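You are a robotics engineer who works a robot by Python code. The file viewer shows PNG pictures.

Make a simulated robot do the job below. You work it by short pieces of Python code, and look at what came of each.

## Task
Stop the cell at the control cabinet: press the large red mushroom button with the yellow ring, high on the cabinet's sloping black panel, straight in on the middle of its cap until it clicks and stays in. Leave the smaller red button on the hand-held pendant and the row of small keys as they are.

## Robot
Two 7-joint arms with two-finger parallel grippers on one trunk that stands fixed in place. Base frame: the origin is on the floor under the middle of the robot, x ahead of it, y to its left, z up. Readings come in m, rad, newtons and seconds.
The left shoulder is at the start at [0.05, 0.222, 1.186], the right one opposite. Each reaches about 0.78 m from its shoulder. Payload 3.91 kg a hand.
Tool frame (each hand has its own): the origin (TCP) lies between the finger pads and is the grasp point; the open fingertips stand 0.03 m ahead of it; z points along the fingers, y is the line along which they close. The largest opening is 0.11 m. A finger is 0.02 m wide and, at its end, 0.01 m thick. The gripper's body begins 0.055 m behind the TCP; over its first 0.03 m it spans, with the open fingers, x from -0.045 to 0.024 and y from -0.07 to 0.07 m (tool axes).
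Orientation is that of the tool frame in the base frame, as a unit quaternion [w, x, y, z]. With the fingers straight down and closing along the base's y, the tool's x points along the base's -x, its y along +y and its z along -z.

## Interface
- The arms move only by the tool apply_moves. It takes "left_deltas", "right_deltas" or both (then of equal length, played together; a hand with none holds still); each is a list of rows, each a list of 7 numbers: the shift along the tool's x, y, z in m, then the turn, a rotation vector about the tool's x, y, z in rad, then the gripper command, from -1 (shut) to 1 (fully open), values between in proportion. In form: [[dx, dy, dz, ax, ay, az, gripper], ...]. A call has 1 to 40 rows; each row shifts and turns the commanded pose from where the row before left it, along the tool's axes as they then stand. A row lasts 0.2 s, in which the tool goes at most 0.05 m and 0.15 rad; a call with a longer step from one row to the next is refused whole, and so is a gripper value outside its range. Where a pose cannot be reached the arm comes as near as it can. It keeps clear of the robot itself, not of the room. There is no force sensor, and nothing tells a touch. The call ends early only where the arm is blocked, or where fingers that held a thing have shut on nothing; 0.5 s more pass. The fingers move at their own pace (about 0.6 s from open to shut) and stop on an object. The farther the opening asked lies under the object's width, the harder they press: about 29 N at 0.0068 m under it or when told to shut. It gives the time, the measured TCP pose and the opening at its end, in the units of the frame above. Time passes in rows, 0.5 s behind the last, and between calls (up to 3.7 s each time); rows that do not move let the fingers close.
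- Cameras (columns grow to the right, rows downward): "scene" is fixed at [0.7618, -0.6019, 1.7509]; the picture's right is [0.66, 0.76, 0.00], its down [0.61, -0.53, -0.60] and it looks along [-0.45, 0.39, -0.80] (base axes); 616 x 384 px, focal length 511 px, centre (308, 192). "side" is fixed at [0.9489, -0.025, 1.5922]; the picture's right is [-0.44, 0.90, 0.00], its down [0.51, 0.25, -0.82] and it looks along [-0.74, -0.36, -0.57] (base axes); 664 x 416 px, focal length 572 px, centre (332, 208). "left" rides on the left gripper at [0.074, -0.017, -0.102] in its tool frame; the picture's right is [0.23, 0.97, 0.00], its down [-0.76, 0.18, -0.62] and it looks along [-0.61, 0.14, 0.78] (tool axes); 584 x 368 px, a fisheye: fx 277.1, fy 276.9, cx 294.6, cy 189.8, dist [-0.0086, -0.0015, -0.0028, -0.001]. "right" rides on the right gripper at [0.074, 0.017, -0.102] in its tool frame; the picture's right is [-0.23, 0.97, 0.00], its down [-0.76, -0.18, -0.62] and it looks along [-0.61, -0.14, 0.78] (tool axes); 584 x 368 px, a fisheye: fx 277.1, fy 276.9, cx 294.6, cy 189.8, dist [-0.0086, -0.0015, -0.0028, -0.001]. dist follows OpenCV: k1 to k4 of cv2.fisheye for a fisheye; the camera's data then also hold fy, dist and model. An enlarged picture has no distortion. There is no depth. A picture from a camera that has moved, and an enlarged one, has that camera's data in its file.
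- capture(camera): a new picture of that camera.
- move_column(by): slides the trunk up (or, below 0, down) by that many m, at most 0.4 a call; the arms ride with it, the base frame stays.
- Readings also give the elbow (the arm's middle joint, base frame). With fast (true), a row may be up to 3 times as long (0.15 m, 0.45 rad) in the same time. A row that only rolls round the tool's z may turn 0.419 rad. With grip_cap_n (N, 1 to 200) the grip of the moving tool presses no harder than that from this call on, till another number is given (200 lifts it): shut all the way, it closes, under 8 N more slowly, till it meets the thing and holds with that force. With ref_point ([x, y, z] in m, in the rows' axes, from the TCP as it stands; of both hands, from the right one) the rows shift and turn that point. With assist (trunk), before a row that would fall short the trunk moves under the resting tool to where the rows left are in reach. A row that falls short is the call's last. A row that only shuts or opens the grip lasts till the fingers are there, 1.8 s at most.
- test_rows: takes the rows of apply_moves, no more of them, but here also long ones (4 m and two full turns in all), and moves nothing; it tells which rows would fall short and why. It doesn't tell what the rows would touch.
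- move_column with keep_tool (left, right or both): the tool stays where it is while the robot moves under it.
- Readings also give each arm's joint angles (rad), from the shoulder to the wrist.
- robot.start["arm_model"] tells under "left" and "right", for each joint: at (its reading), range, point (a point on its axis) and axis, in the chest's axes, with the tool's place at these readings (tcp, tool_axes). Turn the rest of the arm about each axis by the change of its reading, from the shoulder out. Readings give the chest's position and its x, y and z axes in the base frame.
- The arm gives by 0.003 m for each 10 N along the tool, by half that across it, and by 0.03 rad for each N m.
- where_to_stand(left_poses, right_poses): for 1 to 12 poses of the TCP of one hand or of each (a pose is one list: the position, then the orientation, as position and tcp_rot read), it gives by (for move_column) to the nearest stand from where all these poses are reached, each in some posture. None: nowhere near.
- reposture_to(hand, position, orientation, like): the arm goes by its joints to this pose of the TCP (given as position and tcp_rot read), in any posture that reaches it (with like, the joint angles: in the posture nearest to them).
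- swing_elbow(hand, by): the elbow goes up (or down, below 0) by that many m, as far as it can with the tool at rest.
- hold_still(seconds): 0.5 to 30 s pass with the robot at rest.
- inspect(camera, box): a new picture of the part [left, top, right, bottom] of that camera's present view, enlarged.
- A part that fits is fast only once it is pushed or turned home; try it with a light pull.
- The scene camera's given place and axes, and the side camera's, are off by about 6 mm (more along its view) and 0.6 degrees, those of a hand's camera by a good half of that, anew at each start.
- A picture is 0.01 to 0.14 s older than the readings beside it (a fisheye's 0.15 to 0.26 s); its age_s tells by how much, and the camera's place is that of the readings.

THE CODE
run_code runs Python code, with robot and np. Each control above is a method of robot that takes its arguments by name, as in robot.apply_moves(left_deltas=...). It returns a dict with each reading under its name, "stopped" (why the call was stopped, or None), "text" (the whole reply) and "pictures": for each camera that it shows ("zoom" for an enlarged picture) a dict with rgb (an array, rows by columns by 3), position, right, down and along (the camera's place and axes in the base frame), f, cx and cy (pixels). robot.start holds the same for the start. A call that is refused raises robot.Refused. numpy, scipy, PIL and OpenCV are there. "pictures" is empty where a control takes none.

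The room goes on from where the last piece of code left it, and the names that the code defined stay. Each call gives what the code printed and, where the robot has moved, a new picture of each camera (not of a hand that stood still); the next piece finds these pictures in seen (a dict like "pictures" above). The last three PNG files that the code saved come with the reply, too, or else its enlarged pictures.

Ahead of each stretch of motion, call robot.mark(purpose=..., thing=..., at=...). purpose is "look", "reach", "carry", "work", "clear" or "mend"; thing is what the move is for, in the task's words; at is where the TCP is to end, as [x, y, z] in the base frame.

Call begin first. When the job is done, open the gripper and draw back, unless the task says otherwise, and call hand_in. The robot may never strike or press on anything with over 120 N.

Request:
begin()

```text
The code runs in /workdir/runs/start0.
t: 0.0
left_position: [0.3365, -0.057, 1.2462]
left_tcp_rot: [0.001, 0.001, 1.0, 0.001]
left_grip_width: 0.11
left_joint angles: [2.098, 0.038, -1.332, 1.414, 2.077, -1.874, 1.518]
left_elbow: [0.3066, 0.2144, 1.3406]
right_position: [0.2957, -0.3591, 1.2198]
right_tcp_rot: [0.0, 0.001, 1.0, 0.001]
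right_grip_width: 0.1099
right_joint angles: [0.23, 2.229, 0.15, 1.962, -0.82, 1.658, -2.744]
right_elbow: [0.0273, -0.4582, 1.3708]
trunk travel left (down, up): [-0.428, 0.054]
chest position: [0.0007, -0.0005, 1.1857]
chest axes: [[1.0, 0.0, 0.0], [0.0, 1.0, 0.0], [0.0, 0.0, 1.0]]
at 0 s; pictures: scene, right, left, side
```

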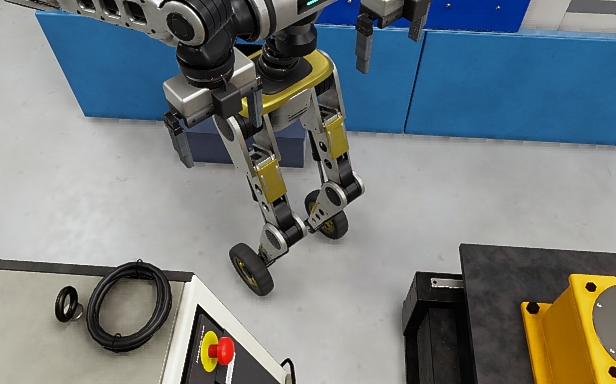

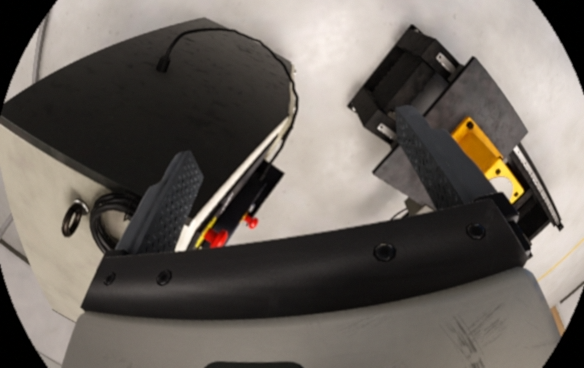

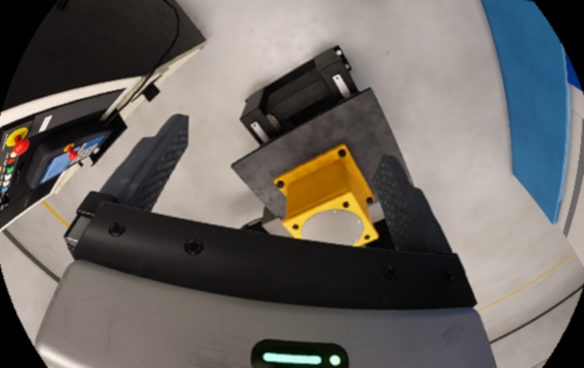

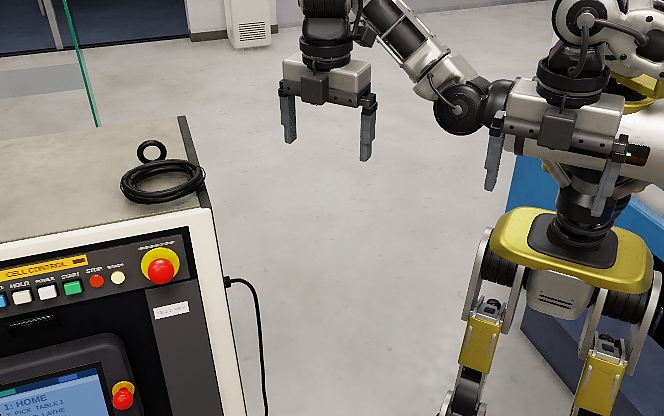

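```python
import json
print({k:(v if k not in('pictures','text') else '..') for k,v in robot.start.items()})
for k,p in robot.start['pictures'].items():
    print(k,{a:b for a,b in p.items() if a!='rgb'})
from PIL import Image
Z={}
for name,cam,box in [('sc','scene',[170,300,270,384]),('si','side',[110,225,220,305]),('siw','side',[0,190,260,416])]:
    r=robot.inspect(camera=cam,box=box)
    p=r['pictures']['zoom']; Z[name]=p
    print(name,p['rgb'].shape,{a:b for a,b in p.items() if a!='rgb'})
    Image.fromarray(p['rgb']).save(name+'.png')
```

```text
{'stopped': None, 'text': '..', 't': 0.0, 'left_position': [0.3365, -0.057, 1.2462], 'left_tcp_rot': [0.001, 0.001, 1.0, 0.001], 'left_grip_width': 0.11, 'left_joint angles': [2.098, 0.038, -1.332, 1.414, 2.077, -1.874, 1.518], 'left_elbow': [0.3066, 0.2144, 1.3406], 'right_position': [0.2957, -0.3591, 1.2198], 'right_tcp_rot': [0.0, 0.001, 1.0, 0.001], 'right_grip_width': 0.1099, 'right_joint angles': [0.23, 2.229, 0.15, 1.962, -0.82, 1.658, -2.744], 'right_elbow': [0.0273, -0.4582, 1.3708], 'trunk travel left (down, up)': [-0.428, 0.054], 'chest position': [0.0007, -0.0005, 1.1857], 'chest axes': [[1.0, 0.0, 0.0], [0.0, 1.0, 0.0], [0.0, 0.0, 1.0]], 'pictures': '..', 'arm_model': {'left': {'at': [2.09858, 0.0391, -1.33169, 1.41354, 2.07642, -1.87518, 1.51879], 'range': [[-1.15192, 2.96706], [-0.40143, 2.56563], [-2.56563, 2.56563], [0.03491, 2.51327], [-2.86234, 2.86234], [-2.00713, 2.00713], [-3.00197, 3.00197]], 'point': [[0.05, 0.1578, 0.0], [0.05, 0.2222, 0.0], [0.1271, 0.2257, 0.0449], [0.3052, 0.2145, 0.1543], [0.3271, 0.1305, 0.1911], [0.3368, -0.0561, 0.2499], [0.3368, -0.0561, 0.1949]], 'axis': [[0.0, -1.0, 0.0], [-0.5037, 0.0, 0.8639], [-0.8632, -0.0392, -0.5033], [0.4974, -0.2367, -0.8346], [-0.0498, 0.9527,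 -0.2999], [-0.9986, -0.0522, 0.0001], [0.0001, 0.0001, 1.0]], 'slides': [False, False, False, False, False, False, False], 'tcp': [0.3368, -0.0561, 0.0599], 'tool_axes': [[-1.0, -0.0003, 0.0001], [-0.0003, 1.0, -0.0001], [-0.0001, -0.0001, -1.0]]}, 'right': {'at': [0.23021, 2.22809, 0.14957, 1.96088, -0.8203, 1.65894, -2.74436], 'range': [[-1.15192, 2.96706], [-0.40143, 2.56563], [-2.56563, 2.56563], [0.03491, 2.51327], [-2.86234, 2.86234], [-2.00713, 2.00713], [-3.00197, 3.00197]], 'point': [[0.05, -0.1578, 0.0], [0.05, -0.2222, 0.0], [0.0376, -0.2929, 0.0531], [0.0272, -0.456, 0.1838], [0.1164, -0.4345, 0.2056], [0.2963, -0.359, 0.223], [0.2963, -0.359, 0.168]], 'axis': [[0.0, -1.0, 0.0], [-0.9736, 0.0, -0.2282], [-0.1394, -0.7917, 0.5948], [-0.3238, 0.6041, 0.7282], [0.9185, 0.3853, 0.0888], [-0.3868, 0.9222, -0.0004], [0.001, 0.0, -1.0]], 'slides': [False, False, False, False, False, False, False], 'tcp': [0.2965, -0.359, 0.033], 'tool_axes': [[-1.0, 0.0001, -0.001], [0.0001, 1.0, 0.0], [0.001, 0.0, -1.0]]}}}
scene {'position': array([ 0.7618, -0.6019,  1.7509]), 'right': array([0.655 , 0.7557, 0.    ]), 'down': array([ 0.6073, -0.5264, -0.5951]), 'along': array([-0.4497,  0.3898, -0.8036]), 'f': 511.3, 'cx': 308.0, 'cy': 192.0, 'age_s': 0.081}
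right {'position': array([ 0.2216, -0.3419,  1.3203]), 'right': array([ 2.272e-01,  9.738e-01, -2.000e-04]), 'down': array([ 0.7611, -0.1775,  0.624 ]), 'along': array([ 0.6076, -0.142 , -0.7815]), 'f': 277.1, 'cx': 294.6, 'cy': 189.8, 'fy': 276.9, 'dist': array([-0.0086, -0.0015, -0.0028, -0.001 ]), 'model': 'fisheye', 'age_s': 0.194}
left {'position': array([ 0.2634, -0.0723,  1.3473]), 'right': array([-2.271e-01,  9.739e-01, -7.000e-04]), 'down': array([0.7615, 0.178 , 0.6233]), 'along': array([ 0.6071,  0.141 , -0.782 ]), 'f': 277.1, 'cx': 294.6, 'cy': 189.8, 'fy': 276.9, 'dist': array([-0.0086, -0.0015, -0.0028, -0.001 ]), 'model': 'fisheye', 'age_s': 0.24}
side {'position': array([ 0.9489, -0.025 ,  1.5922]), 'right': array([-0.4437,  0.8962,  0.    ]), 'down': array([ 0.512 ,  0.2535, -0.8207]), 'along': array([-0.7355, -0.3642, -0.5714]), 'f': 571.5, 'cx': 332.0, 'cy': 208.0, 'age_s': 0.064}
sc (384, 616, 3) {'position': array([ 0.7618, -0.6019,  1.7509]), 'right': array([0.655 , 0.7557, 0.    ]), 'down': array([ 0.6073, -0.5264, -0.5951]), 'along': array([-0.4497,  0.3898, -0.8036]), 'f': 2337.5, 'cx': 710.3, 'cy': -493.7, 'age_s': 0.081}
si (416, 664, 3) {'position': array([ 0.9489, -0.025 ,  1.5922]), 'right': array([-0.4437,  0.8962,  0.    ]), 'down': array([ 0.512 ,  0.2535, -0.8207]), 'along': array([-0.7355, -0.3642, -0.5714]), 'f': 2971.7, 'cx': 1200.4, 'cy': -88.4, 'age_s': 0.064}
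siw (416, 664, 3) {'position': array([ 0.9489, -0.025 ,  1.5922]), 'right': array([-0.4437,  0.8962,  0.    ]), 'down': array([ 0.512 ,  0.2535, -0.8207]), 'along': array([-0.7355, -0.3642, -0.5714]), 'f': 1051.9, 'cx': 611.1, 'cy': 33.1, 'age_s': 0.064}
at 0 s; pictures: sc.png, si.png, siw.png
```

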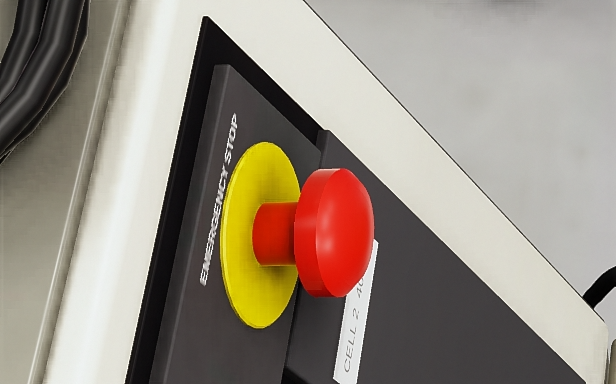

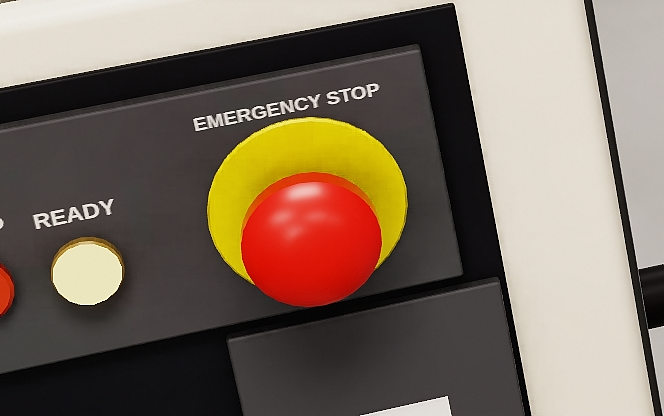

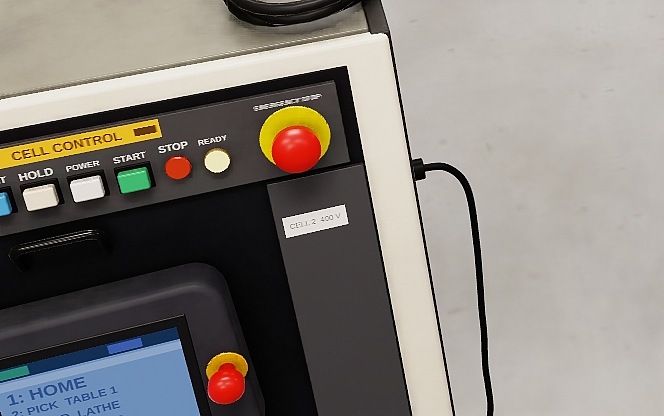

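```python
for name,cam,box in [('l','left',[0,100,100,190]),('r','right',[170,190,280,270]),('scw','scene',[150,255,320,384])]:
    r=robot.inspect(camera=cam,box=box)
    p=r['pictures']['zoom']; Z[name]=p
    print(name,p['rgb'].shape,{a:b for a,b in p.items() if a!='rgb'})
    Image.fromarray(p['rgb']).save(name+'.png')
```

```text
l (584, 584, 3) {'position': array([ 0.2634, -0.0723,  1.3473]), 'right': array([-2.271e-01,  9.739e-01, -7.000e-04]), 'down': array([0.7615, 0.178 , 0.6233]), 'along': array([ 0.6071,  0.141 , -0.782 ]), 'f': 272.1, 'cx': 583.4, 'cy': 583.4, 'age_s': 0.24}
r (584, 584, 3) {'position': array([ 0.2216, -0.3419,  1.3203]), 'right': array([ 2.272e-01,  9.738e-01, -2.000e-04]), 'down': array([ 0.7611, -0.1775,  0.624 ]), 'along': array([ 0.6076, -0.142 , -0.7815]), 'f': 1306.2, 'cx': 652.6, 'cy': 81.1, 'age_s': 0.194}
scw (384, 616, 3) {'position': array([ 0.7618, -0.6019,  1.7509]), 'right': array([0.655 , 0.7557, 0.    ]), 'down': array([ 0.6073, -0.5264, -0.5951]), 'along': array([-0.4497,  0.3898, -0.8036]), 'f': 1522.1, 'cx': 525.3, 'cy': -187.5, 'age_s': 0.081}
at 0 s; pictures: l.png, r.png, scw.png
```

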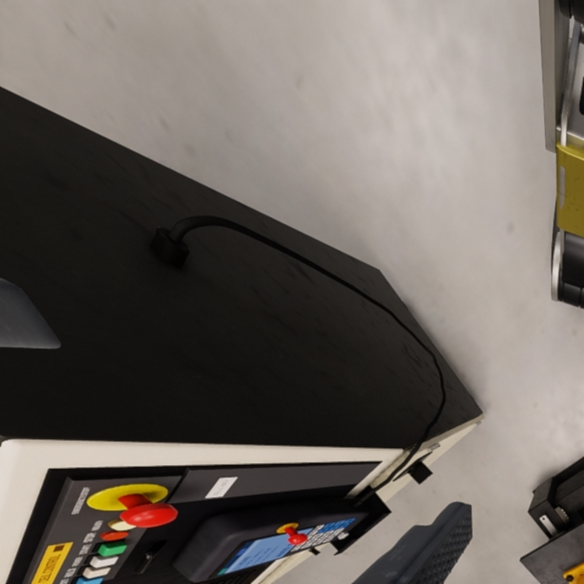

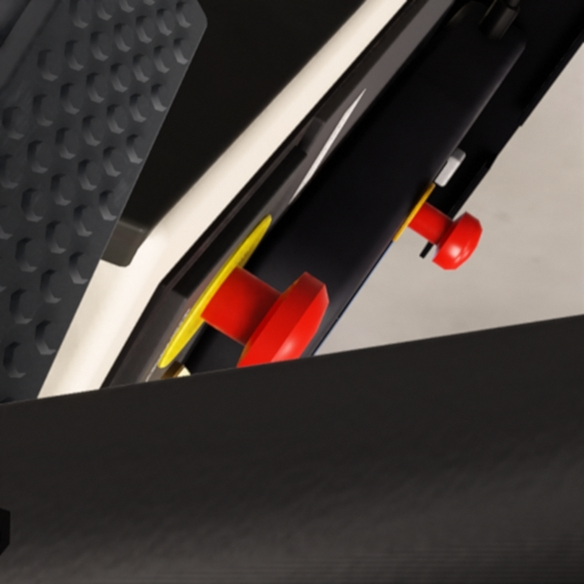

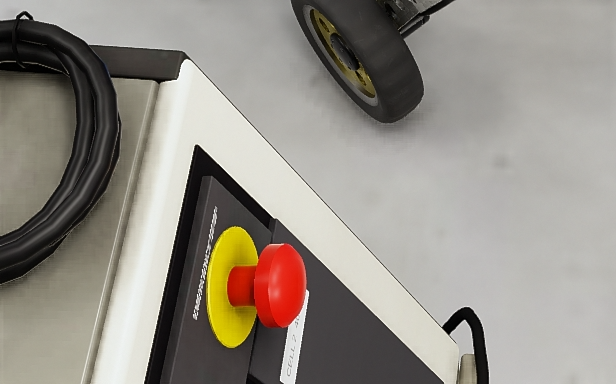

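```python
def ray(p,u,v):
    d=p['along']+p['right']*(u-p['cx'])/p['f']+p['down']*(v-p['cy'])/p['f']
    return np.array(p['position']),d/np.linalg.norm(d)
def tri(obs):
    A=np.zeros((3,3));b=np.zeros(3)
    R=[ray(Z[n] if isinstance(n,str) else n,u,v) for n,u,v in obs]
    for o,d in R:
        M=np.eye(3)-np.outer(d,d);A+=M;b+=M@o
    x=np.linalg.solve(A,b)
    return x,[round(float(np.linalg.norm(np.cross(x-o,d))),4) for o,d in R]
def proj(p,X):
    d=np.atleast_2d(X)-p['position']
    z=d@p['along']
    return np.c_[p['cx']+p['f']*(d@p['right'])/z,p['cy']+p['f']*(d@p['down'])/z]
np.set_printoptions(precision=4,suppress=True)
pts={'blackcorner':[('sc',206,16),('si',453,3),('l',50,469)],
'gray_tr':[('sc',227,66),('si',418,47)],
'low_tr':[('sc',329,131),('si',499,280)],
'ring':[('sc',262,235),('si',308,206),('r',217,291),('l',128,497)],
'cap':[('sc',345,233),('si',311,243),('l',150,515)],
'label_tr':[('sc',378,241),('siw',346,204),('l',237,478)],
'label_tl':[('scw',280,379),('siw',282,217),('l',205,497)],
'pend':[('siw',226,384),('r',460,241),('l',298,540)]}
for k,o in pts.items():
    print(k,*tri(o), tri(o[:2]))
import cv2
for n in ['sc','si','r','l']:
    im=Z[n]['rgb']; hsv=cv2.cvtColor(im,cv2.COLOR_RGB2HSV)
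    ye=(hsv[...,0]>20)&(hsv[...,0]<38)&(hsv[...,1]>140)&(hsv[...,2]>70)
    re=((hsv[...,0]<12)|(hsv[...,0]>170))&(hsv[...,1]>110)&(hsv[...,2]>70)
    Z[n]['ye']=ye;Z[n]['re']=re
```

```text
blackcorner [ 0.4386 -0.5191  1.092 ] [0.0038, 0.005, 0.0034] (array([ 0.4322, -0.5211,  1.0834]), [0.0016, 0.0016])
gray_tr [ 0.4461 -0.5244  1.0757] [0.0019, 0.0019] (array([ 0.4461, -0.5244,  1.0757]), [0.0019, 0.0019])
low_tr [ 0.4529 -0.5031  1.0011] [0.0018, 0.0018] (array([ 0.4529, -0.5031,  1.0011]), [0.0018, 0.0018])
ring [ 0.4868 -0.5412  1.0461] [0.0032, 0.0057, 0.0015, 0.0049] (array([ 0.4813, -0.5429,  1.0365]), [0.0017, 0.0017])
cap [ 0.5043 -0.523   1.0528] [0.0027, 0.005, 0.0035] (array([ 0.5005, -0.524 ,  1.0448]), [0.0019, 0.0019])
label_tr [ 0.4821 -0.5057  0.9727] [0.0052, 0.0067, 0.0048] (array([ 0.4802, -0.5078,  0.9732]), [0.0054, 0.0054])
label_tl [ 0.5149 -0.5444  0.9805] [0.0033, 0.0048, 0.0032] (array([ 0.51  , -0.5465,  0.9713]), [0.0015, 0.0015])
pend [ 0.6208 -0.5234  0.9043] [0.0031, 0.0041, 0.0056] (array([ 0.6191, -0.5242,  0.8995]), [0.001, 0.001])
at 0 s; pictures: none, as the robot has not moved
```

```python
def lplane(n,a,b):
    d1=ray(Z[n],*a)[1];d2=ray(Z[n],*b)[1];c=np.cross(d1,d2);return c/np.linalg.norm(c)
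def unit(v): return np.array(v,float)/np.linalg.norm(v)
ez=np.array([0,0,1.])
Hs=[lplane('siw',(0,125),(346,66)),lplane('si',(0,88),(453,3)),lplane('sc',(206,16),(127,382)),lplane('siw',(0,234),(350,162)),lplane('l',(50,469),(17,582)),lplane('scw',(196,145),(144,383))]
for h in Hs:
    d=unit(np.cross(h,ez)); d*=np.sign(d[0]); print(d,np.degrees(np.arctan2(d[1],d[0])))
Ss=[lplane('siw',(346,66),(413,415)),lplane('si',(453,3),(532,415)),lplane('sc',(206,16),(585,382)),lplane('scw',(196,145),(444,383)),lplane('l',(50,469),(380,462))]
u,s,vt=np.linalg.svd(np.array(Ss));sd=vt[-1]*np.sign(vt[-1][2]);print(sd,s)
u,s,vt=np.linalg.svd(np.array(Hs));hd=vt[-1]*np.sign(vt[-1][0]);print(hd,s, hd@sd)
n0=unit(np.cross(sd,hd));print(n0,np.degrees(np.arcsin(n0[2])),np.degrees(np.arctan2(n0[1],n0[0])))
for name,cam,box in [('g1','side',[260,50,400,170]),('g2','scene',[150,50,290,180]),('g3','side',[470,80,660,225])]:
    r=robot.inspect(camera=cam,box=box)
    p=r['pictures']['zoom']; Z[name]=p
    Image.fromarray(p['rgb']).save(name+'.png')
```

```text
[ 0.6849 -0.7287  0.    ] -46.77574109692473
[ 0.7062 -0.708   0.    ] -45.071111139003065
[ 0.7059 -0.7083 -0.    ] -45.09814760668097
[ 0.6999 -0.7142  0.    ] -45.57828018150875
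[ 0.7232 -0.6906 -0.    ] -43.67701665935033
[ 0.7044 -0.7098 -0.    ] -45.221076922726525
[-0.1907 -0.1955  0.962 ] [1.8996 1.1797 0.0044]
[ 0.7096 -0.7045  0.0079] [2.3418 0.718  0.0255] 0.009958285951647541
[0.6762 0.6842 0.2731] 15.846940172306283 45.335911614236636
at 0 s; pictures: g1.png, g2.png, g3.png
```

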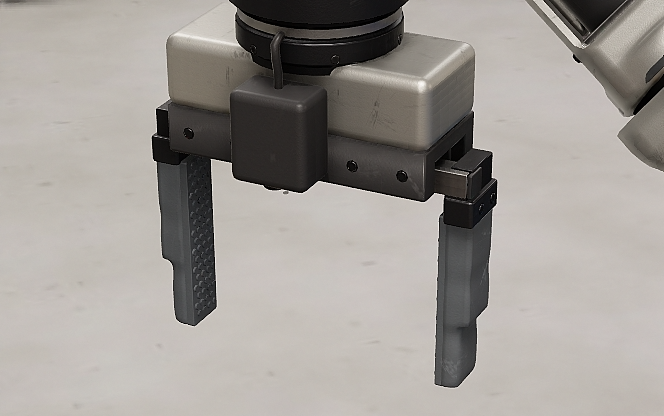

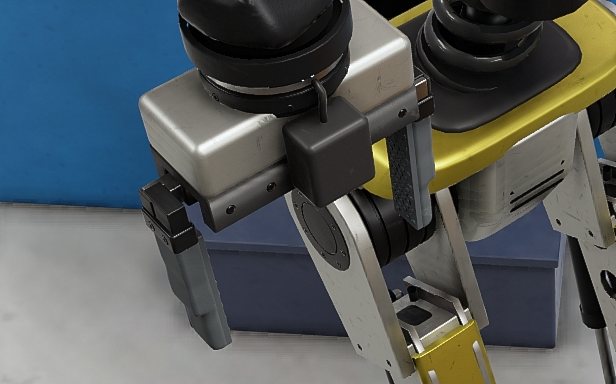

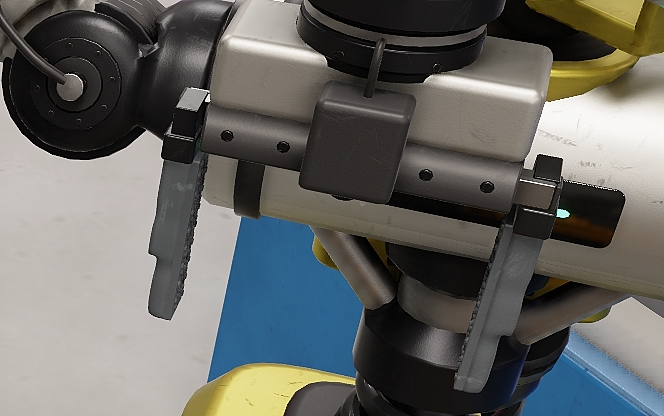

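```python
from scipy.spatial.transform import Rotation as Rot
from PIL import ImageDraw
def q2R(q): return Rot.from_quat([q[1],q[2],q[3],q[0]]).as_matrix()
def R2q(R):
    q=Rot.from_matrix(R).as_quat(); return [q[3],q[0],q[1],q[2]]
S=robot.start
def tipcorners(pos,R,w):
    out=[]
    for s in(-1,1):
        out.append(np.array([pos+R@np.array([x,s*(w/2+y),0.03]) for x,y in[(-.01,0),(.01,0),(.01,.01),(-.01,.01)]]))
    return out
tiles=[]
for hand in['right','left']:
    pos=np.array(S[hand+'_position']);R=q2R(S[hand+'_tcp_rot'])
    for cam in['scene','side']:
        for i,c in enumerate(tipcorners(pos,R,0.11)):
            uv=proj(S['pictures'][cam],c).mean(0)
            box=[int(uv[0]-45),int(max(0,uv[1]-30)),int(uv[0]+45),int(max(0,uv[1]-30))+60]
            p=robot.inspect(camera=cam,box=box)['pictures']['zoom'];key=f'{hand}{cam}{i}';Z[key]=p
            im=Image.fromarray(p['rgb']);d=ImageDraw.Draw(im);P=proj(p,c)
            d.line([tuple(x) for x in np.r_[P,P[:1]]],fill=(255,0,0))
            m=P.mean(0).astype(int)
            t=im.crop((m[0]-80,m[1]-80,m[0]+80,m[1]+80)).resize((320,320),Image.LANCZOS)
            ImageDraw.Draw(t).text((2,2),key,fill=(0,255,0));tiles.append(t);p['m']=m;p['c']=c
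            print(key,p['f'],m,((P-m+80)*2).round(0).tolist())
W=Image.new('RGB',(1280,640))
for i,t in enumerate(tiles):W.paste(t,(320*(i%4),320*(i//4)))
W.save('tips.png')
```

```text
rightscene0 3272.5 [309 193] [[248.0, 191.0], [149.0, 88.0], [74.0, 132.0], [172.0, 237.0]]
rightscene1 3272.5 [313 196] [[179.0, 227.0], [76.0, 135.0], [143.0, 95.0], [246.0, 187.0]]
rightside0 3962.2 [336 210] [[155.0, 211.0], [247.0, 132.0], [167.0, 113.0], [74.0, 191.0]]
rightside1 3962.2 [333 208] [[75.0, 193.0], [155.0, 106.0], [244.0, 127.0], [166.0, 215.0]]
leftscene0 3272.5 [311 196] [[246.0, 184.0], [132.0, 104.0], [75.0, 138.0], [188.0, 219.0]]
leftscene1 3272.5 [312 196] [[192.0, 213.0], [78.0, 141.0], [130.0, 110.0], [244.0, 181.0]]
leftside0 3962.2 [337 214] [[191.0, 230.0], [245.0, 120.0], [134.0, 94.0], [77.0, 202.0]]
leftside1 3962.2 [332 214] [[82.0, 207.0], [110.0, 84.0], [237.0, 114.0], [211.0, 239.0]]
at 0 s; pictures: tips.png
```

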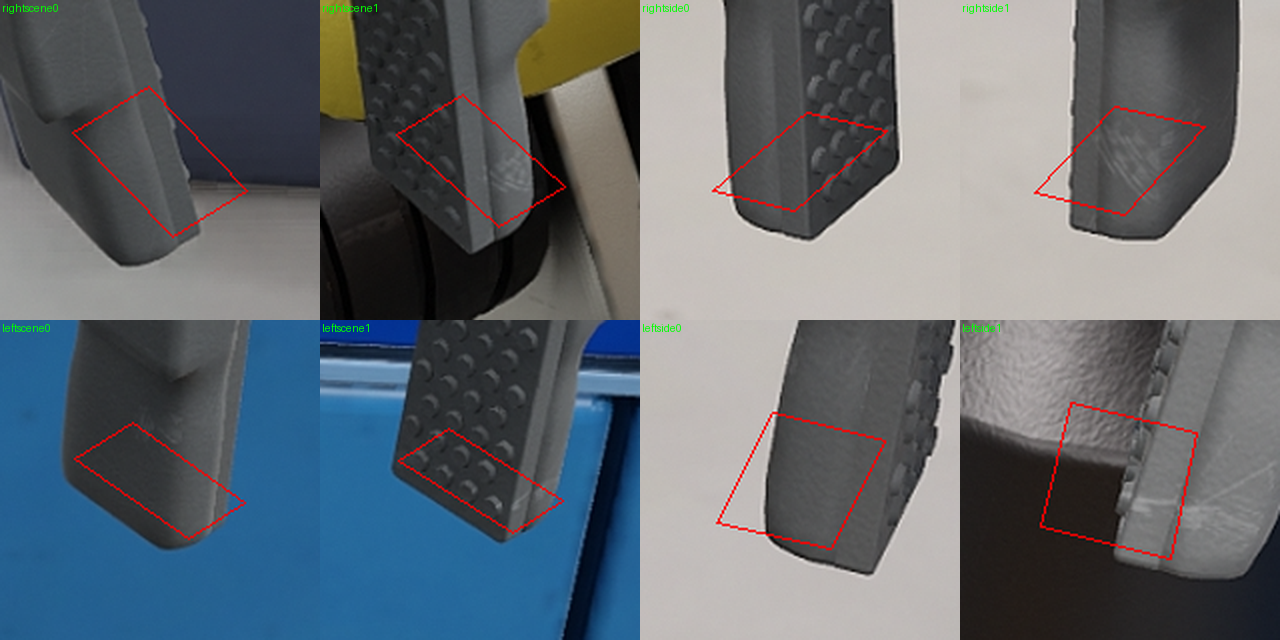

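```python
from scipy.optimize import least_squares
from scipy import ndimage as ndi
tipobs={'rightscene0':(201,234),'rightscene1':(153,254),'rightside0':(171,240),'rightside1':(111,228),'leftscene0':(226,200),'leftscene1':(183,223),'leftside0':(233,255),'leftside1':(154,237)}
camof=lambda n:{'sc':0,'scw':0,'si':1,'siw':1,'l':2,'r':3}.get(n,0 if 'scene' in n else 1)
def adj(p,c):
    R=Rot.from_rotvec(c[3:]).as_matrix();q=dict(p)
    q['position']=p['position']+c[:3]
    for k in('right','down','along'):q[k]=R@p[k]
    return q
def comp(mask,seed):
    lab,_=ndi.label(mask);ys,xs=np.nonzero(mask);i=np.argmin((xs-seed[0])**2+(ys-seed[1])**2);return ndi.binary_fill_holes(lab==lab[ys[i],xs[i]])
def contour(m):
    mm=cv2.resize(cv2.GaussianBlur(m.astype(np.float32),(0,0),0.8),None,fx=4,fy=4,interpolation=cv2.INTER_LINEAR)>0.5
    c=max(cv2.findContours(mm.astype(np.uint8),cv2.RETR_EXTERNAL,cv2.CHAIN_APPROX_NONE)[0],key=len)[:,0,:]
    return (c+0.5)/4
ringc={};capc={}
for n,sy,sr in[('sc',(240,235),(340,260)),('si',(300,140),(310,270)),('r',(255,235),(300,320)),('l',(100,500),(150,518))]:
    y=comp(Z[n]['ye'],sy);r=comp(Z[n]['re'],sr)
    c=contour(y);rd=ndi.binary_dilation(r,iterations=6)
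    c=c[~rd[c[:,1].astype(int),c[:,0].astype(int)]];ringc[n]=c[::max(1,len(c)//40)]
    c=contour(r)
    if n=='sc':c=c[c[:,0]>302]
    if n=='r':c=c[(c[:,0]>292)&(c[:,1]<350)]
    if n=='l':c=c[(c[:,1]>512)|(c[:,0]>158)]
    capc[n]=c[::max(1,len(c)//40)]
th=np.linspace(0,2*np.pi,72,endpoint=False)
def frame(az,el):
    n=np.array([np.cos(el)*np.cos(az),np.cos(el)*np.sin(az),np.sin(el)]);h=unit(np.cross(n,ez));s=np.cross(h,n);return n,h,s
def circ(c,h,s,r):return c+r*(np.outer(np.cos(th),h)+np.outer(np.sin(th),s))
def sdist(P,C):
    from scipy.spatial import ConvexHull
    e=ConvexHull(P).equations;return (C@e[:,:2].T+e[:,2]).max(1)
def capmodel(c,n,h,s,rc,h0,h1,h2):
    L=[circ(c+n*h0,h,s,rc)]
    for a in np.linspace(0,np.pi/2-0.02,10):L.append(circ(c+n*(h1+(h2-h1)*np.sin(a)),h,s,rc*np.cos(a)))
    return np.vstack(L)
P2={k:pts[k] for k in['blackcorner','gray_tr','low_tr','label_tl','pend']}
HL=[('si',(0,88),(453,3)),('sc',(206,16),(127,382)),('siw',(0,234),(350,162)),('scw',(196,145),(144,383))]
SL=[('siw',(346,66),(413,415)),('si',(453,3),(532,415)),('sc',(206,16),(585,382)),('scw',(196,145),(444,383)),('l',(50,469),(380,462))]
def res(x):
    C=x[:24].reshape(4,6);c=x[24:27];az,el,rr,rc,h0,h1,h2,b=x[27:35];X=x[35:].reshape(-1,3)
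    A=lambda n:adj(Z[n],C[camof(n)]);o=[]
    for i in range(4):
        k=1 if i<2 else .55;o+=list(C[i,:3]/(.0045*k))+list(C[i,3:]/(.0065*k))
    o.append((b-.001)/.001)
    for k,uv in tipobs.items():
        p=Z[k];cc=p['c'][0]+unit(p['c'][3]-p['c'][0])*b
        o+=list((proj(A(k),cc)[0]-(np.array(uv)/2-80+p['m']))/4)
    for Xi,(k,ob) in zip(X,P2.items()):
        for n,u,v in ob:o+=list((proj(A(n),Xi)[0]-(u,v))/(4 if k=='pend' else 2))
    nn,h,s=frame(az,el)
    for n in ringc:
        o+=list(sdist(proj(A(n),circ(c,h,s,rr)),ringc[n])/4)
        o+=list(sdist(proj(A(n),capmodel(c,nn,h,s,rc,h0,h1,h2)),capc[n])/4)
    for L,d in((HL,h),(SL,s)):
        for n,a,b_ in L:o.append(unit(np.cross(ray(A(n),*a)[1],ray(A(n),*b_)[1]))@d/.005)
    return np.array(o)
x0=np.r_[np.zeros(24),.486,-.541,1.045,np.radians(45),.27,.03,.02,.02,.028,.035,.001,np.concatenate([tri(o)[0] for o in P2.values()])]
f=least_squares(res,x0,x_scale=.01);x=f.x
sig=np.sqrt(np.diag(np.linalg.inv(f.jac.T@f.jac)))
CC=x[:24].reshape(4,6);print(f.cost,CC,x[24:35],sig[24:35],sep='\n')
ringC=x[24:27];N,H,SU=frame(*x[27:29]);capP=x[30:34];apex=ringC+N*x[33];print(N,np.degrees(x[27:29]),apex)
W=Image.new('RGB',(1280,1000))
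for n,o in zip(ringc,[(0,0),(616,0),(0,416),(616,416)]):
    im=Image.fromarray(Z[n]['rgb']);d=ImageDraw.Draw(im);p=adj(Z[n],CC[camof(n)])
    for u,v in proj(p,np.vstack([circ(ringC,H,SU,x[29]),capmodel(ringC,N,H,SU,*capP)[:144]])):d.point((u,v),fill=(0,255,255))
    u,v=proj(p,apex)[0];d.ellipse((u-2,v-2,u+2,v+2),fill=(0,255,0));W.paste(im,o)
W.save('fit.png')
```

```text
72.09434219036616
[[-0.0014  0.0068 -0.0031 -0.0012  0.0031 -0.0005]
 [-0.0029 -0.0036 -0.0014 -0.0039  0.0012 -0.0003]
 [-0.002  -0.0004 -0.0015  0.002   0.0013 -0.002 ]
 [ 0.0031  0.0016  0.0002 -0.0002 -0.     -0.0021]]
[ 0.4849 -0.5384  1.0479  0.7845  0.2788  0.027   0.0182  0.0188  0.0265
  0.0327  0.0008]
[0.001  0.0009 0.0012 0.0036 0.0043 0.0002 0.0002 0.0004 0.0007 0.0004
 0.0003]
[0.6804 0.6792 0.2752] [44.9513 15.9766] [ 0.5072 -0.5162  1.0569]
at 0 s; pictures: fit.png
```

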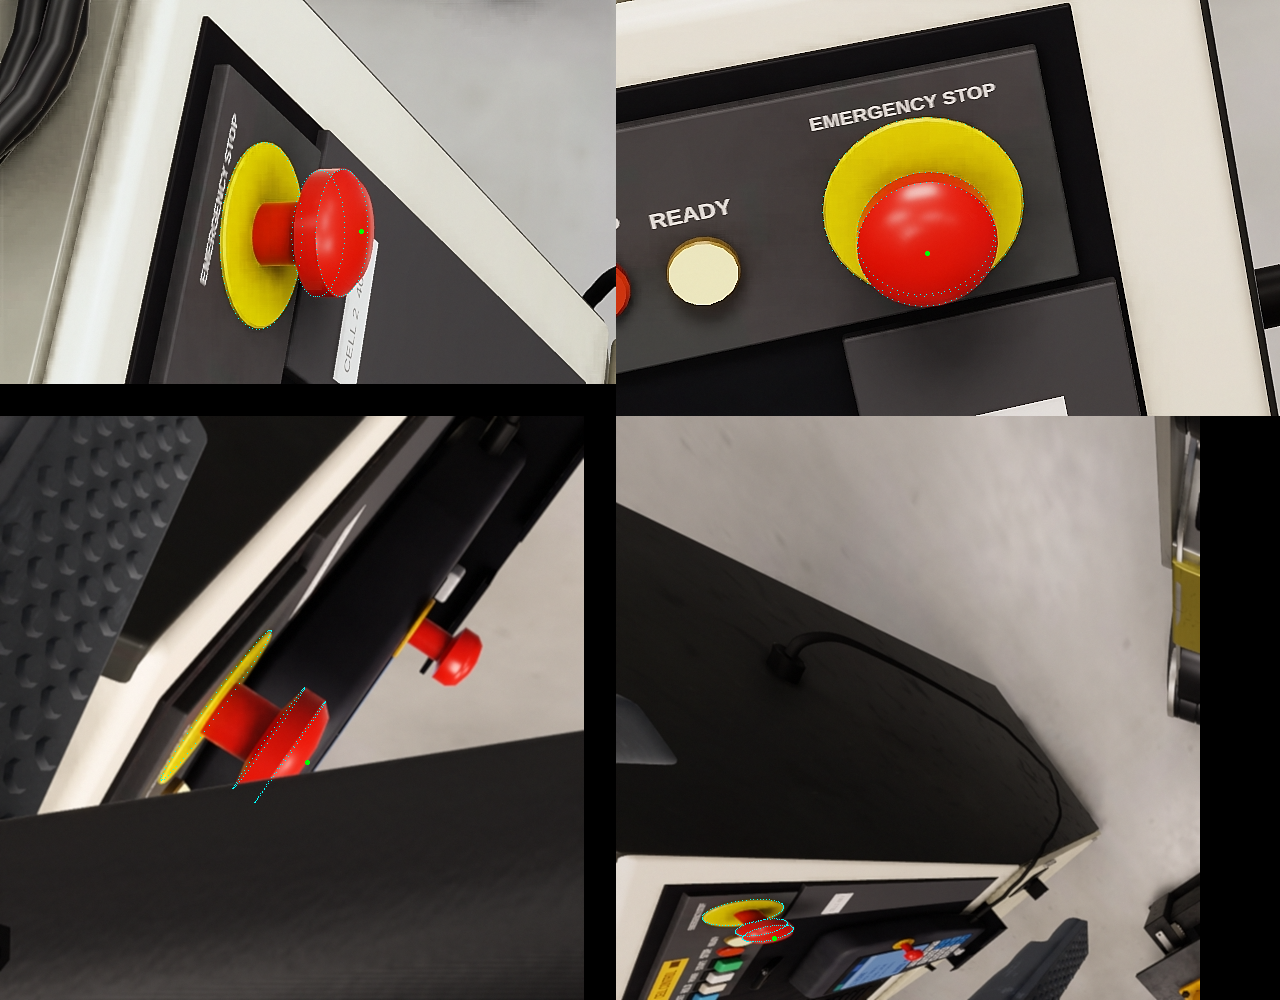

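```python
from scipy.spatial.transform import Slerp
cur={'p':np.array(S['right_position']),'R':q2R(S['right_tcp_rot'])}
def toolR(lean,roll=0):
    # base: z=-N, x=-H (toward robot side); lean about the panel's up axis so that the wrist comes toward the robot
    z=-N*np.cos(lean)+H*np.sin(lean); xx=-H*np.cos(lean)-N*np.sin(lean)
    R=np.c_[xx,np.cross(z,xx),z]
    return R@Rot.from_rotvec([0,0,roll]).as_matrix()
def rows_from(poses,p,R,grips):
    rows=[]
    for (p1,R1),g in zip(poses,grips):
        rows.append([*(R.T@(p1-p)),*Rot.from_matrix(R.T@R1).as_rotvec(),g]);p,R=p1,R1
    return [[float(a) for a in r] for r in rows]
print(H,SU)
AM=S['arm_model']['right']
def fk(q,chest=np.array(S['chest position'])):
    R=np.eye(3);t=np.zeros(3);P=[]
    for a,p0,qi,q0 in zip(AM['axis'],AM['point'],q,AM['at']):
        P.append(R@p0+t+chest)
        Ri=Rot.from_rotvec(unit(a)*(qi-q0)).as_matrix();ti=np.array(p0)-Ri@p0
        t=R@ti+t;R=R@Ri
    return R@AM['tcp']+t+chest,R@np.array(AM['tool_axes']).T,np.array(P)
for lean in [0,10,15,20,25,30,35]:
    R=toolR(np.radians(lean));cp=np.array([.01 if lean else 0,0,.03])
    p1=apex+N*.03-R@cp
    w=p1-R[:,2]*.19
    sl=Slerp([0,1],Rot.from_matrix([cur['R'],R]))
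    poses=[(cur['p']+(p1-cur['p'])*s,sl(s).as_matrix()) for s in np.linspace(0,1,15)[1:]]+[(p1-N*.025*k,R) for k in(1,2)]
    r=robot.test_rows(right_deltas=rows_from(poses,cur['p'],cur['R'],[-1]*len(poses)))
    print(lean,p1,np.linalg.norm(w-[.05,-.222,1.186]),r['text'])
```

```text
[ 0.7065 -0.7077  0.    ] [-0.1948 -0.1945  0.9614]
0 [ 0.548  -0.4754  1.0734] 0.6422961352312688 right hand would fall short: row 10, 11, 12, 13, 14 (row 10: joint 2, 6 at its end (1 is at the shoulder); short by 0.01 m and 0.052 rad; no clear posture reaches the last pose from here; it does with the tool turned by [0.192, -0.332, 0.349] rad about the base axes; with assist the robot looks for a place from which the rows are in reach)
10 [ 0.5521 -0.4778  1.0737] 0.6182091018926424 right hand would fall short: row 11, 12, 13, 14 (row 11: joint 1, 2, 6 at its end (1 is at the shoulder); short by 0.012 m and 0.052 rad; no clear posture reaches the last pose from here; it does with the tool turned by [0.227, -0.279, 0.367] rad about the base axes; with assist the robot looks for a place from which the rows are in reach)
15 [ 0.5504 -0.4757  1.0738] 0.6011472867720757 right hand would fall short: row 11, 12, 13, 14 (row 11: joint 1, 2, 6 at its end (1 is at the shoulder); short by 0.004 m and 0.017 rad; another posture of the arm reaches the last pose; with assist the robot looks for a place from which the rows are in reach)
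20 [ 0.5485 -0.4737  1.0738] 0.5836179570901995 right hand would fall short: row 12, 13, 14 (row 12: joint 1, 2 at its end (1 is at the shoulder); short by 0.017 m and 0.07 rad; another posture of the arm reaches the last pose; with assist the robot looks for a place from which the rows are in reach)
25 [ 0.5464 -0.4719  1.0738] 0.5657173588346112 right hand would fall short: row 12, 13, 14 (row 12: joint 1, 2 at its end (1 is at the shoulder); short by 0.009 m and 0.035 rad; another posture of the arm reaches the last pose; with assist the robot looks for a place from which the rows are in reach)
30 [ 0.5442 -0.4703  1.0737] 0.5475520706766075 right hand would fall short: row 13, 14 (row 13: joint 1, 2 at its end (1 is at the shoulder); short by 0.022 m and 0.087 rad; another posture of the arm reaches the last pose; with assist the robot looks for a place from which the rows are in reach)
35 [ 0.5418 -0.4688  1.0735] 0.5292402555171086 right hand would fall short: row 13, 14 (row 13: joint 1, 2 at its end (1 is at the shoulder); short by 0.013 m and 0.052 rad; another posture of the arm reaches the last pose; with assist the robot looks for a place from which the rows are in reach)
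at 0 s; pictures: scene, side
```

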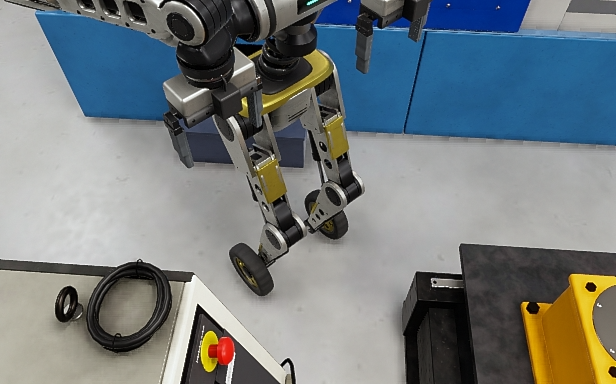

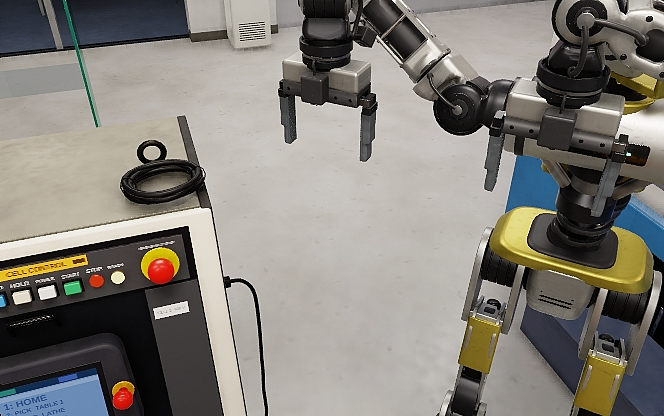

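```python
lo,hi=np.array(AM['range']).T
q0=np.array(S['right_joint angles'])
print('max reach',max((np.linalg.norm(np.subtract(*fk(np.r_[q0[:3],a,q0[4:]])[2][[5,1]])),a) for a in np.linspace(.035,1,50)))
def ik(p,R,qi,qref=None,w=1e-3):
    qref=qi if qref is None else qref
    def r(q):
        pp,RR,_=fk(q);return np.r_[pp-p,.3*Rot.from_matrix(R.T@RR).as_rotvec(),w*(q-qref)]
    f=least_squares(r,np.clip(qi,lo+.021,hi-.021),bounds=(lo+.02,hi-.02));return f.x,np.linalg.norm(f.fun[:6])
rng=np.random.default_rng(0)
for lean in[20,25]:
    R=toolR(np.radians(lean));p1=apex+N*.025-R@np.array([.01,0,.03]);sols=[]
    for i in range(25):
        q,e=ik(p1,R,rng.uniform(lo,hi),q0)
        if e<.002 and not any(np.abs(q-s).max()<.15 for s in sols):sols.append(q);print(lean,q.round(2),round(e,4),fk(q)[2][3],np.linalg.norm(q-q0).round(2))
A=lambda n:adj(Z[n],CC[camof(n)])
sc0=adj(S['pictures']['scene'],CC[0]);si0=adj(S['pictures']['side'],CC[1])
print('top corner',tri([(A('scw'),186,58),(A('siw'),387,34)]))
print('eye',tri([(sc0,67,303),(si0,152,151)]),'coil',tri([(sc0,130,306),(si0,162,180)]))
print('gland',tri([(A('l'),172,245),(A('siw'),420,169)]))
```

```text
max reach (np.float64(0.5869909904112486), np.float64(0.13346938775510203))
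20 [ 1.41 -0.06  1.33  0.44  0.55  1.61 -2.98] 0.0 [ 0.3457 -0.224   1.1415] 3.5
20 [ 1.24  0.14  0.07  0.45 -1.35 -1.86  0.05] 0.0001 [ 0.3355 -0.2653  1.1079] 5.31
20 [ 1.52  0.36 -1.85  0.44  0.62 -1.99  0.41] 0.0003 [ 0.3354 -0.3091  1.1651] 6.06
20 [ 1.64  0.03  2.55  0.45  2.49 -1.62  0.42] 0.0 [ 0.3483 -0.2425  1.1903] 6.83
20 [ 1.3   0.29 -0.68  0.42  2.57  1.99 -2.98] 0.0007 [ 0.3331 -0.2945  1.122 ] 4.43
25 [ 1.1   0.1   0.14  0.72 -1.44 -1.79 -0.08] 0.0 [ 0.323  -0.2548  1.0683] 5.11
25 [ 1.62  0.46 -2.08  0.72 -2.32  1.99 -2.59] 0.0 [ 0.3258 -0.3379  1.1903] 3.74
25 [ 1.62  0.46 -2.08  0.72  0.82 -1.99  0.55] 0.0001 [ 0.3258 -0.338   1.1902] 6.2
25 [ 1.43 -0.21  1.52  0.72  0.35  1.38 -2.98] 0.0 [ 0.3431 -0.1793  1.1462] 3.51
top corner (array([ 0.4049, -0.4987,  1.1104]), [0.0003, 0.0003])
eye (array([ 0.3512, -0.6478,  1.1437]), [0.0005, 0.0005]) coil (array([ 0.4002, -0.5891,  1.132 ]), [0.0009, 0.0009])
gland (array([ 0.261 , -0.6061,  0.8079]), [0.0009, 0.0009])
at 0 s; pictures: none, as the robot has not moved
```

```python
corner=np.array([.4049,-.4987,1.1104])
def cabdist(P):
    # conservative convex cabinet: front plane through the ring (+1 cm), side, top (+5 cm for coil and eye bolt)
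    P=np.atleast_2d(P)
    d=np.c_[(P-ringC)@N-.005,-(P-corner)@H,P[:,2]-1.16]
    return np.where(d.max(1)>0,np.linalg.norm(np.maximum(d,0),axis=1),d.max(1))
def handpts(w):
    L=[[x,s*(w/2+.012),z] for x in(-.01,.01) for s in(-1,1) for z in(.03,0,-.03)]
    L+=[[x,y,z] for x in(-.05,.03) for y in(-.075,0,.075) for z in(-.055,-.09,-.12)]
    L+=[[x,y,z] for x in(.06,.1) for y in(-.01,.045) for z in(-.08,-.13)]
    return np.array(L)
def show(Q,w=.11):
    for q in Q:
        p,R,P=fk(q);hp=p+handpts(w)@R.T
        print(q.round(2),p.round(3),R[:,2].round(2),'cab',cabdist(hp).min().round(3),'btn',np.linalg.norm(hp-apex,axis=1).min().round(3),'elb',P[3].round(2))
R=toolR(np.radians(25));p1=apex+N*.04-R@np.array([.01,0,.03])
qg,e=ik(p1,R,np.array([1.41,-.06,1.6,.6,.3,1.5,-2.9]));print(qg,e)
Q=[q0+(qg-q0)*s for s in np.linspace(0,1,21)]
show(Q[::2])
poses=[fk(q)[:2] for q in Q[1:]]
print(robot.test_rows(right_deltas=rows_from(poses,cur['p'],cur['R'],[-1]*len(poses))))
```

```text
[ 1.4633 -0.1803  1.577   0.6127  0.2826  1.4493 -2.9476] 1.8751953715391846e-06
[ 0.23  2.23  0.15  1.96 -0.82  1.66 -2.74] [ 0.297 -0.359  1.219] [ 0. -0. -1.] cab 0.124 btn 0.256 elb [ 0.03 -0.46  1.37]
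[ 0.35  1.99  0.29  1.83 -0.71  1.64 -2.76] [ 0.312 -0.34   1.285] [ 0.27  0.37 -0.89] cab 0.154 btn 0.278 elb [ 0.03 -0.49  1.31]
[ 0.48  1.75  0.44  1.69 -0.6   1.62 -2.78] [ 0.297 -0.345  1.362] [ 0.42  0.7  -0.58] cab 0.213 btn 0.335 elb [ 0.04 -0.51  1.25]
[ 0.6   1.51  0.58  1.56 -0.49  1.6  -2.81] [ 0.256 -0.382  1.425] [ 0.4   0.91 -0.14] cab 0.237 btn 0.395 elb [ 0.07 -0.52  1.19]
[ 0.72  1.27  0.72  1.42 -0.38  1.57 -2.83] [ 0.204 -0.449  1.454] [0.19 0.93 0.3 ] cab 0.214 btn 0.409 elb [ 0.11 -0.51  1.14]
[ 0.85  1.02  0.86  1.29 -0.27  1.55 -2.85] [ 0.164 -0.532  1.436] [-0.13  0.76  0.63] cab 0.17 btn 0.384 elb [ 0.17 -0.48  1.1 ]
[ 0.97  0.78  1.01  1.15 -0.16  1.53 -2.87] [ 0.161 -0.612  1.373] [-0.48  0.42  0.77] cab 0.092 btn 0.335 elb [ 0.22 -0.44  1.08]
[ 1.09  0.54  1.15  1.02 -0.05  1.51 -2.89] [ 0.209 -0.664  1.281] [-0.72 -0.01  0.69] cab -0.014 btn 0.263 elb [ 0.27 -0.39  1.08]
[ 1.22  0.3   1.29  0.88  0.06  1.49 -2.91] [ 0.306 -0.664  1.186] [-0.79 -0.44  0.43] cab -0.079 btn 0.152 elb [ 0.31 -0.33  1.09]
[ 1.34  0.06  1.43  0.75  0.17  1.47 -2.93] [ 0.432 -0.599  1.112] [-0.64 -0.77  0.09] cab -0.11 btn 0.041 elb [ 0.34 -0.26  1.12]
[ 1.46 -0.18  1.58  0.61  0.28  1.45 -2.95] [ 0.553 -0.465  1.077] [-0.32 -0.91 -0.25] cab 0.068 btn 0.078 elb [ 0.35 -0.19  1.15]
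{'stopped': None, 'text': 'every row is in reach', 'every row is in reach': '', 'pictures': {}}
at 0 s; pictures: scene, side
```

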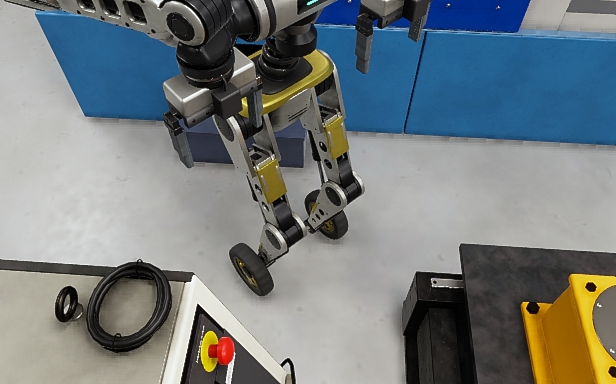

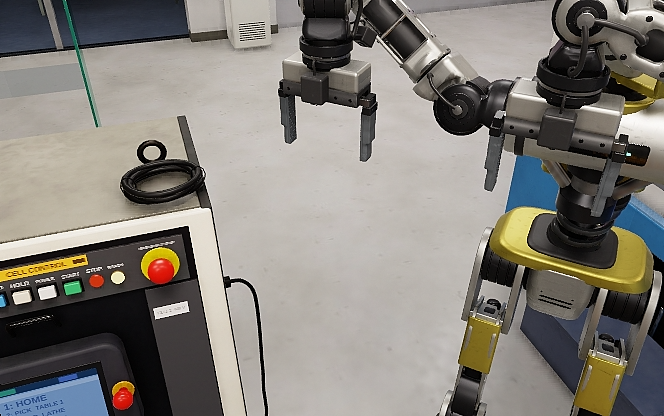

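```python
import time
AX=np.array([unit(a) for a in AM['axis']]);PT=np.array(AM['point']);AT=np.array(AM['at']);CH=np.array(S['chest position'])
def fkb(Q):
    n=len(Q);R=np.tile(np.eye(3),(n,1,1));t=np.zeros((n,3));P=[];Ax=[]
    for i in range(7):
        P.append(R@PT[i]+t+CH);Ax.append(R@AX[i])
        Ri=Rot.from_rotvec(np.outer(Q[:,i]-AT[i],AX[i])).as_matrix();ti=PT[i]-Ri@PT[i]
        t=np.einsum('nij,nj->ni',R,ti)+t;R=R@Ri
    return R@np.array(AM['tcp'])+t+CH,R@np.array(AM['tool_axes']).T,np.stack(P,1),np.stack(Ax,1)
HP=handpts(.03)
def optpath(qg,wp,wr,n=16):
    def r(x):
        Q=np.vstack([q0,x.reshape(-1,7),qg]);p,R,P,_=fkb(Q)
        hp=p[:,None]+np.einsum('nij,kj->nki',R,HP)
        cd=cabdist(hp.reshape(-1,3)).reshape(len(Q),-1).min(1)
        return np.r_[np.diff(Q,axis=0).ravel(),wp*np.diff(p,axis=0).ravel(),wr*np.diff(R,axis=0).ravel()/1.414,50*np.maximum(.065-cd,0)]
    x0=np.linspace(q0,qg,n+1)[1:-1].ravel()
    f=least_squares(r,x0,bounds=(np.tile(lo+.02,n-1),np.tile(hi-.02,n-1)),max_nfev=40)
    return np.vstack([q0,f.x.reshape(-1,7),qg])
paths={}
for wp,wr in[(10,2),(25,5)]:
    t=time.time();Q=optpath(qg,wp,wr);paths[wp]=Q;print(wp,wr,time.time()-t);show(Q[::2],.03)
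    poses=[fk(q)[:2] for q in Q[1:]]
    print(robot.test_rows(right_deltas=rows_from(poses,cur['p'],cur['R'],[-1]*len(poses)))['text'])
```

```text
10 2 2.440208673477173
[ 0.23  2.23  0.15  1.96 -0.82  1.66 -2.74] [ 0.297 -0.359  1.219] [ 0. -0. -1.] cab 0.147 btn 0.272 elb [ 0.03 -0.46  1.37]
[ 0.34  1.83  0.18  1.82 -0.72  1.69 -2.76] [ 0.317 -0.352  1.229] [ 0.11  0.5  -0.86] cab 0.114 btn 0.247 elb [ 0.04 -0.51  1.27]
[ 0.46  1.43  0.19  1.7  -0.63  1.68 -2.74] [ 0.341 -0.345  1.241] [ 0.13  0.86 -0.49] cab 0.091 btn 0.213 elb [ 0.09 -0.52  1.16]
[ 0.56  1.02  0.22  1.59 -0.57  1.63 -2.71] [ 0.372 -0.335  1.258] [0.05 1.   0.01] cab 0.065 btn 0.172 elb [ 0.15 -0.48  1.07]
[ 0.66  0.6   0.29  1.43 -0.51  1.59 -2.76] [ 0.413 -0.333  1.266] [-0.1   0.85  0.51] cab 0.075 btn 0.156 elb [ 0.21 -0.4   1.01]
[ 0.78  0.17  0.43  1.25 -0.43  1.56 -2.82] [ 0.456 -0.333  1.265] [-0.25  0.4   0.88] cab 0.065 btn 0.154 elb [ 0.27 -0.28  0.99]
[ 0.92 -0.14  0.77  1.03 -0.25  1.61 -2.85] [ 0.481 -0.386  1.209] [-0.34 -0.27  0.9 ] cab 0.072 btn 0.098 elb [ 0.29 -0.2   1.02]
[ 1.19 -0.26  1.16  0.79  0.    1.58 -2.87] [ 0.515 -0.429  1.145] [-0.39 -0.8   0.45] cab 0.076 btn 0.092 elb [ 0.32 -0.16  1.08]
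[ 1.46 -0.18  1.58  0.61  0.28  1.45 -2.95] [ 0.553 -0.465  1.077] [-0.32 -0.91 -0.25] cab 0.068 btn 0.048 elb [ 0.35 -0.19  1.15]
every row is in reach
25 5 1.899824619293213
[ 0.23  2.23  0.15  1.96 -0.82  1.66 -2.74] [ 0.297 -0.359  1.219] [ 0. -0. -1.] cab 0.147 btn 0.272 elb [ 0.03 -0.46  1.37]
[ 0.31  1.83  0.14  1.83 -0.68  1.64 -2.82] [ 0.32  -0.345  1.216] [ 0.08  0.53 -0.84] cab 0.105 btn 0.233 elb [ 0.05 -0.51  1.27]
[ 0.43  1.38  0.12  1.71 -0.59  1.64 -2.85] [ 0.348 -0.329  1.215] [ 0.06  0.9  -0.42] cab 0.069 btn 0.19 elb [ 0.09 -0.52  1.14]
[ 0.45  0.9   0.21  1.58 -0.53  1.65 -2.88] [ 0.378 -0.319  1.21 ] [-0.04  0.99  0.13] cab 0.069 btn 0.134 elb [ 0.15 -0.46  1.03]
[ 0.49  0.42  0.33  1.46 -0.46  1.66 -2.94] [ 0.404 -0.315  1.197] [-0.17  0.74  0.65] cab 0.062 btn 0.139 elb [ 0.19 -0.35  0.96]
[ 0.64  0.01  0.52  1.21 -0.32  1.74 -2.98] [ 0.436 -0.33   1.174] [-0.32  0.19  0.93] cab 0.062 btn 0.085 elb [ 0.24 -0.24  0.96]
[ 0.91 -0.15  0.8   0.84 -0.09  1.84 -2.92] [ 0.476 -0.378  1.142] [-0.43 -0.39  0.81] cab 0.072 btn 0.083 elb [ 0.29 -0.19  1.02]
[ 1.19 -0.2   1.15  0.62  0.13  1.73 -2.86] [ 0.516 -0.422  1.11 ] [-0.44 -0.82  0.37] cab 0.071 btn 0.068 elb [ 0.33 -0.18  1.08]
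[ 1.46 -0.18  1.58  0.61  0.28  1.45 -2.95] [ 0.553 -0.465  1.077] [-0.32 -0.91 -0.25] cab 0.068 btn 0.048 elb [ 0.35 -0.19  1.15]
every row is in reach
at 0 s; pictures: scene, side
```

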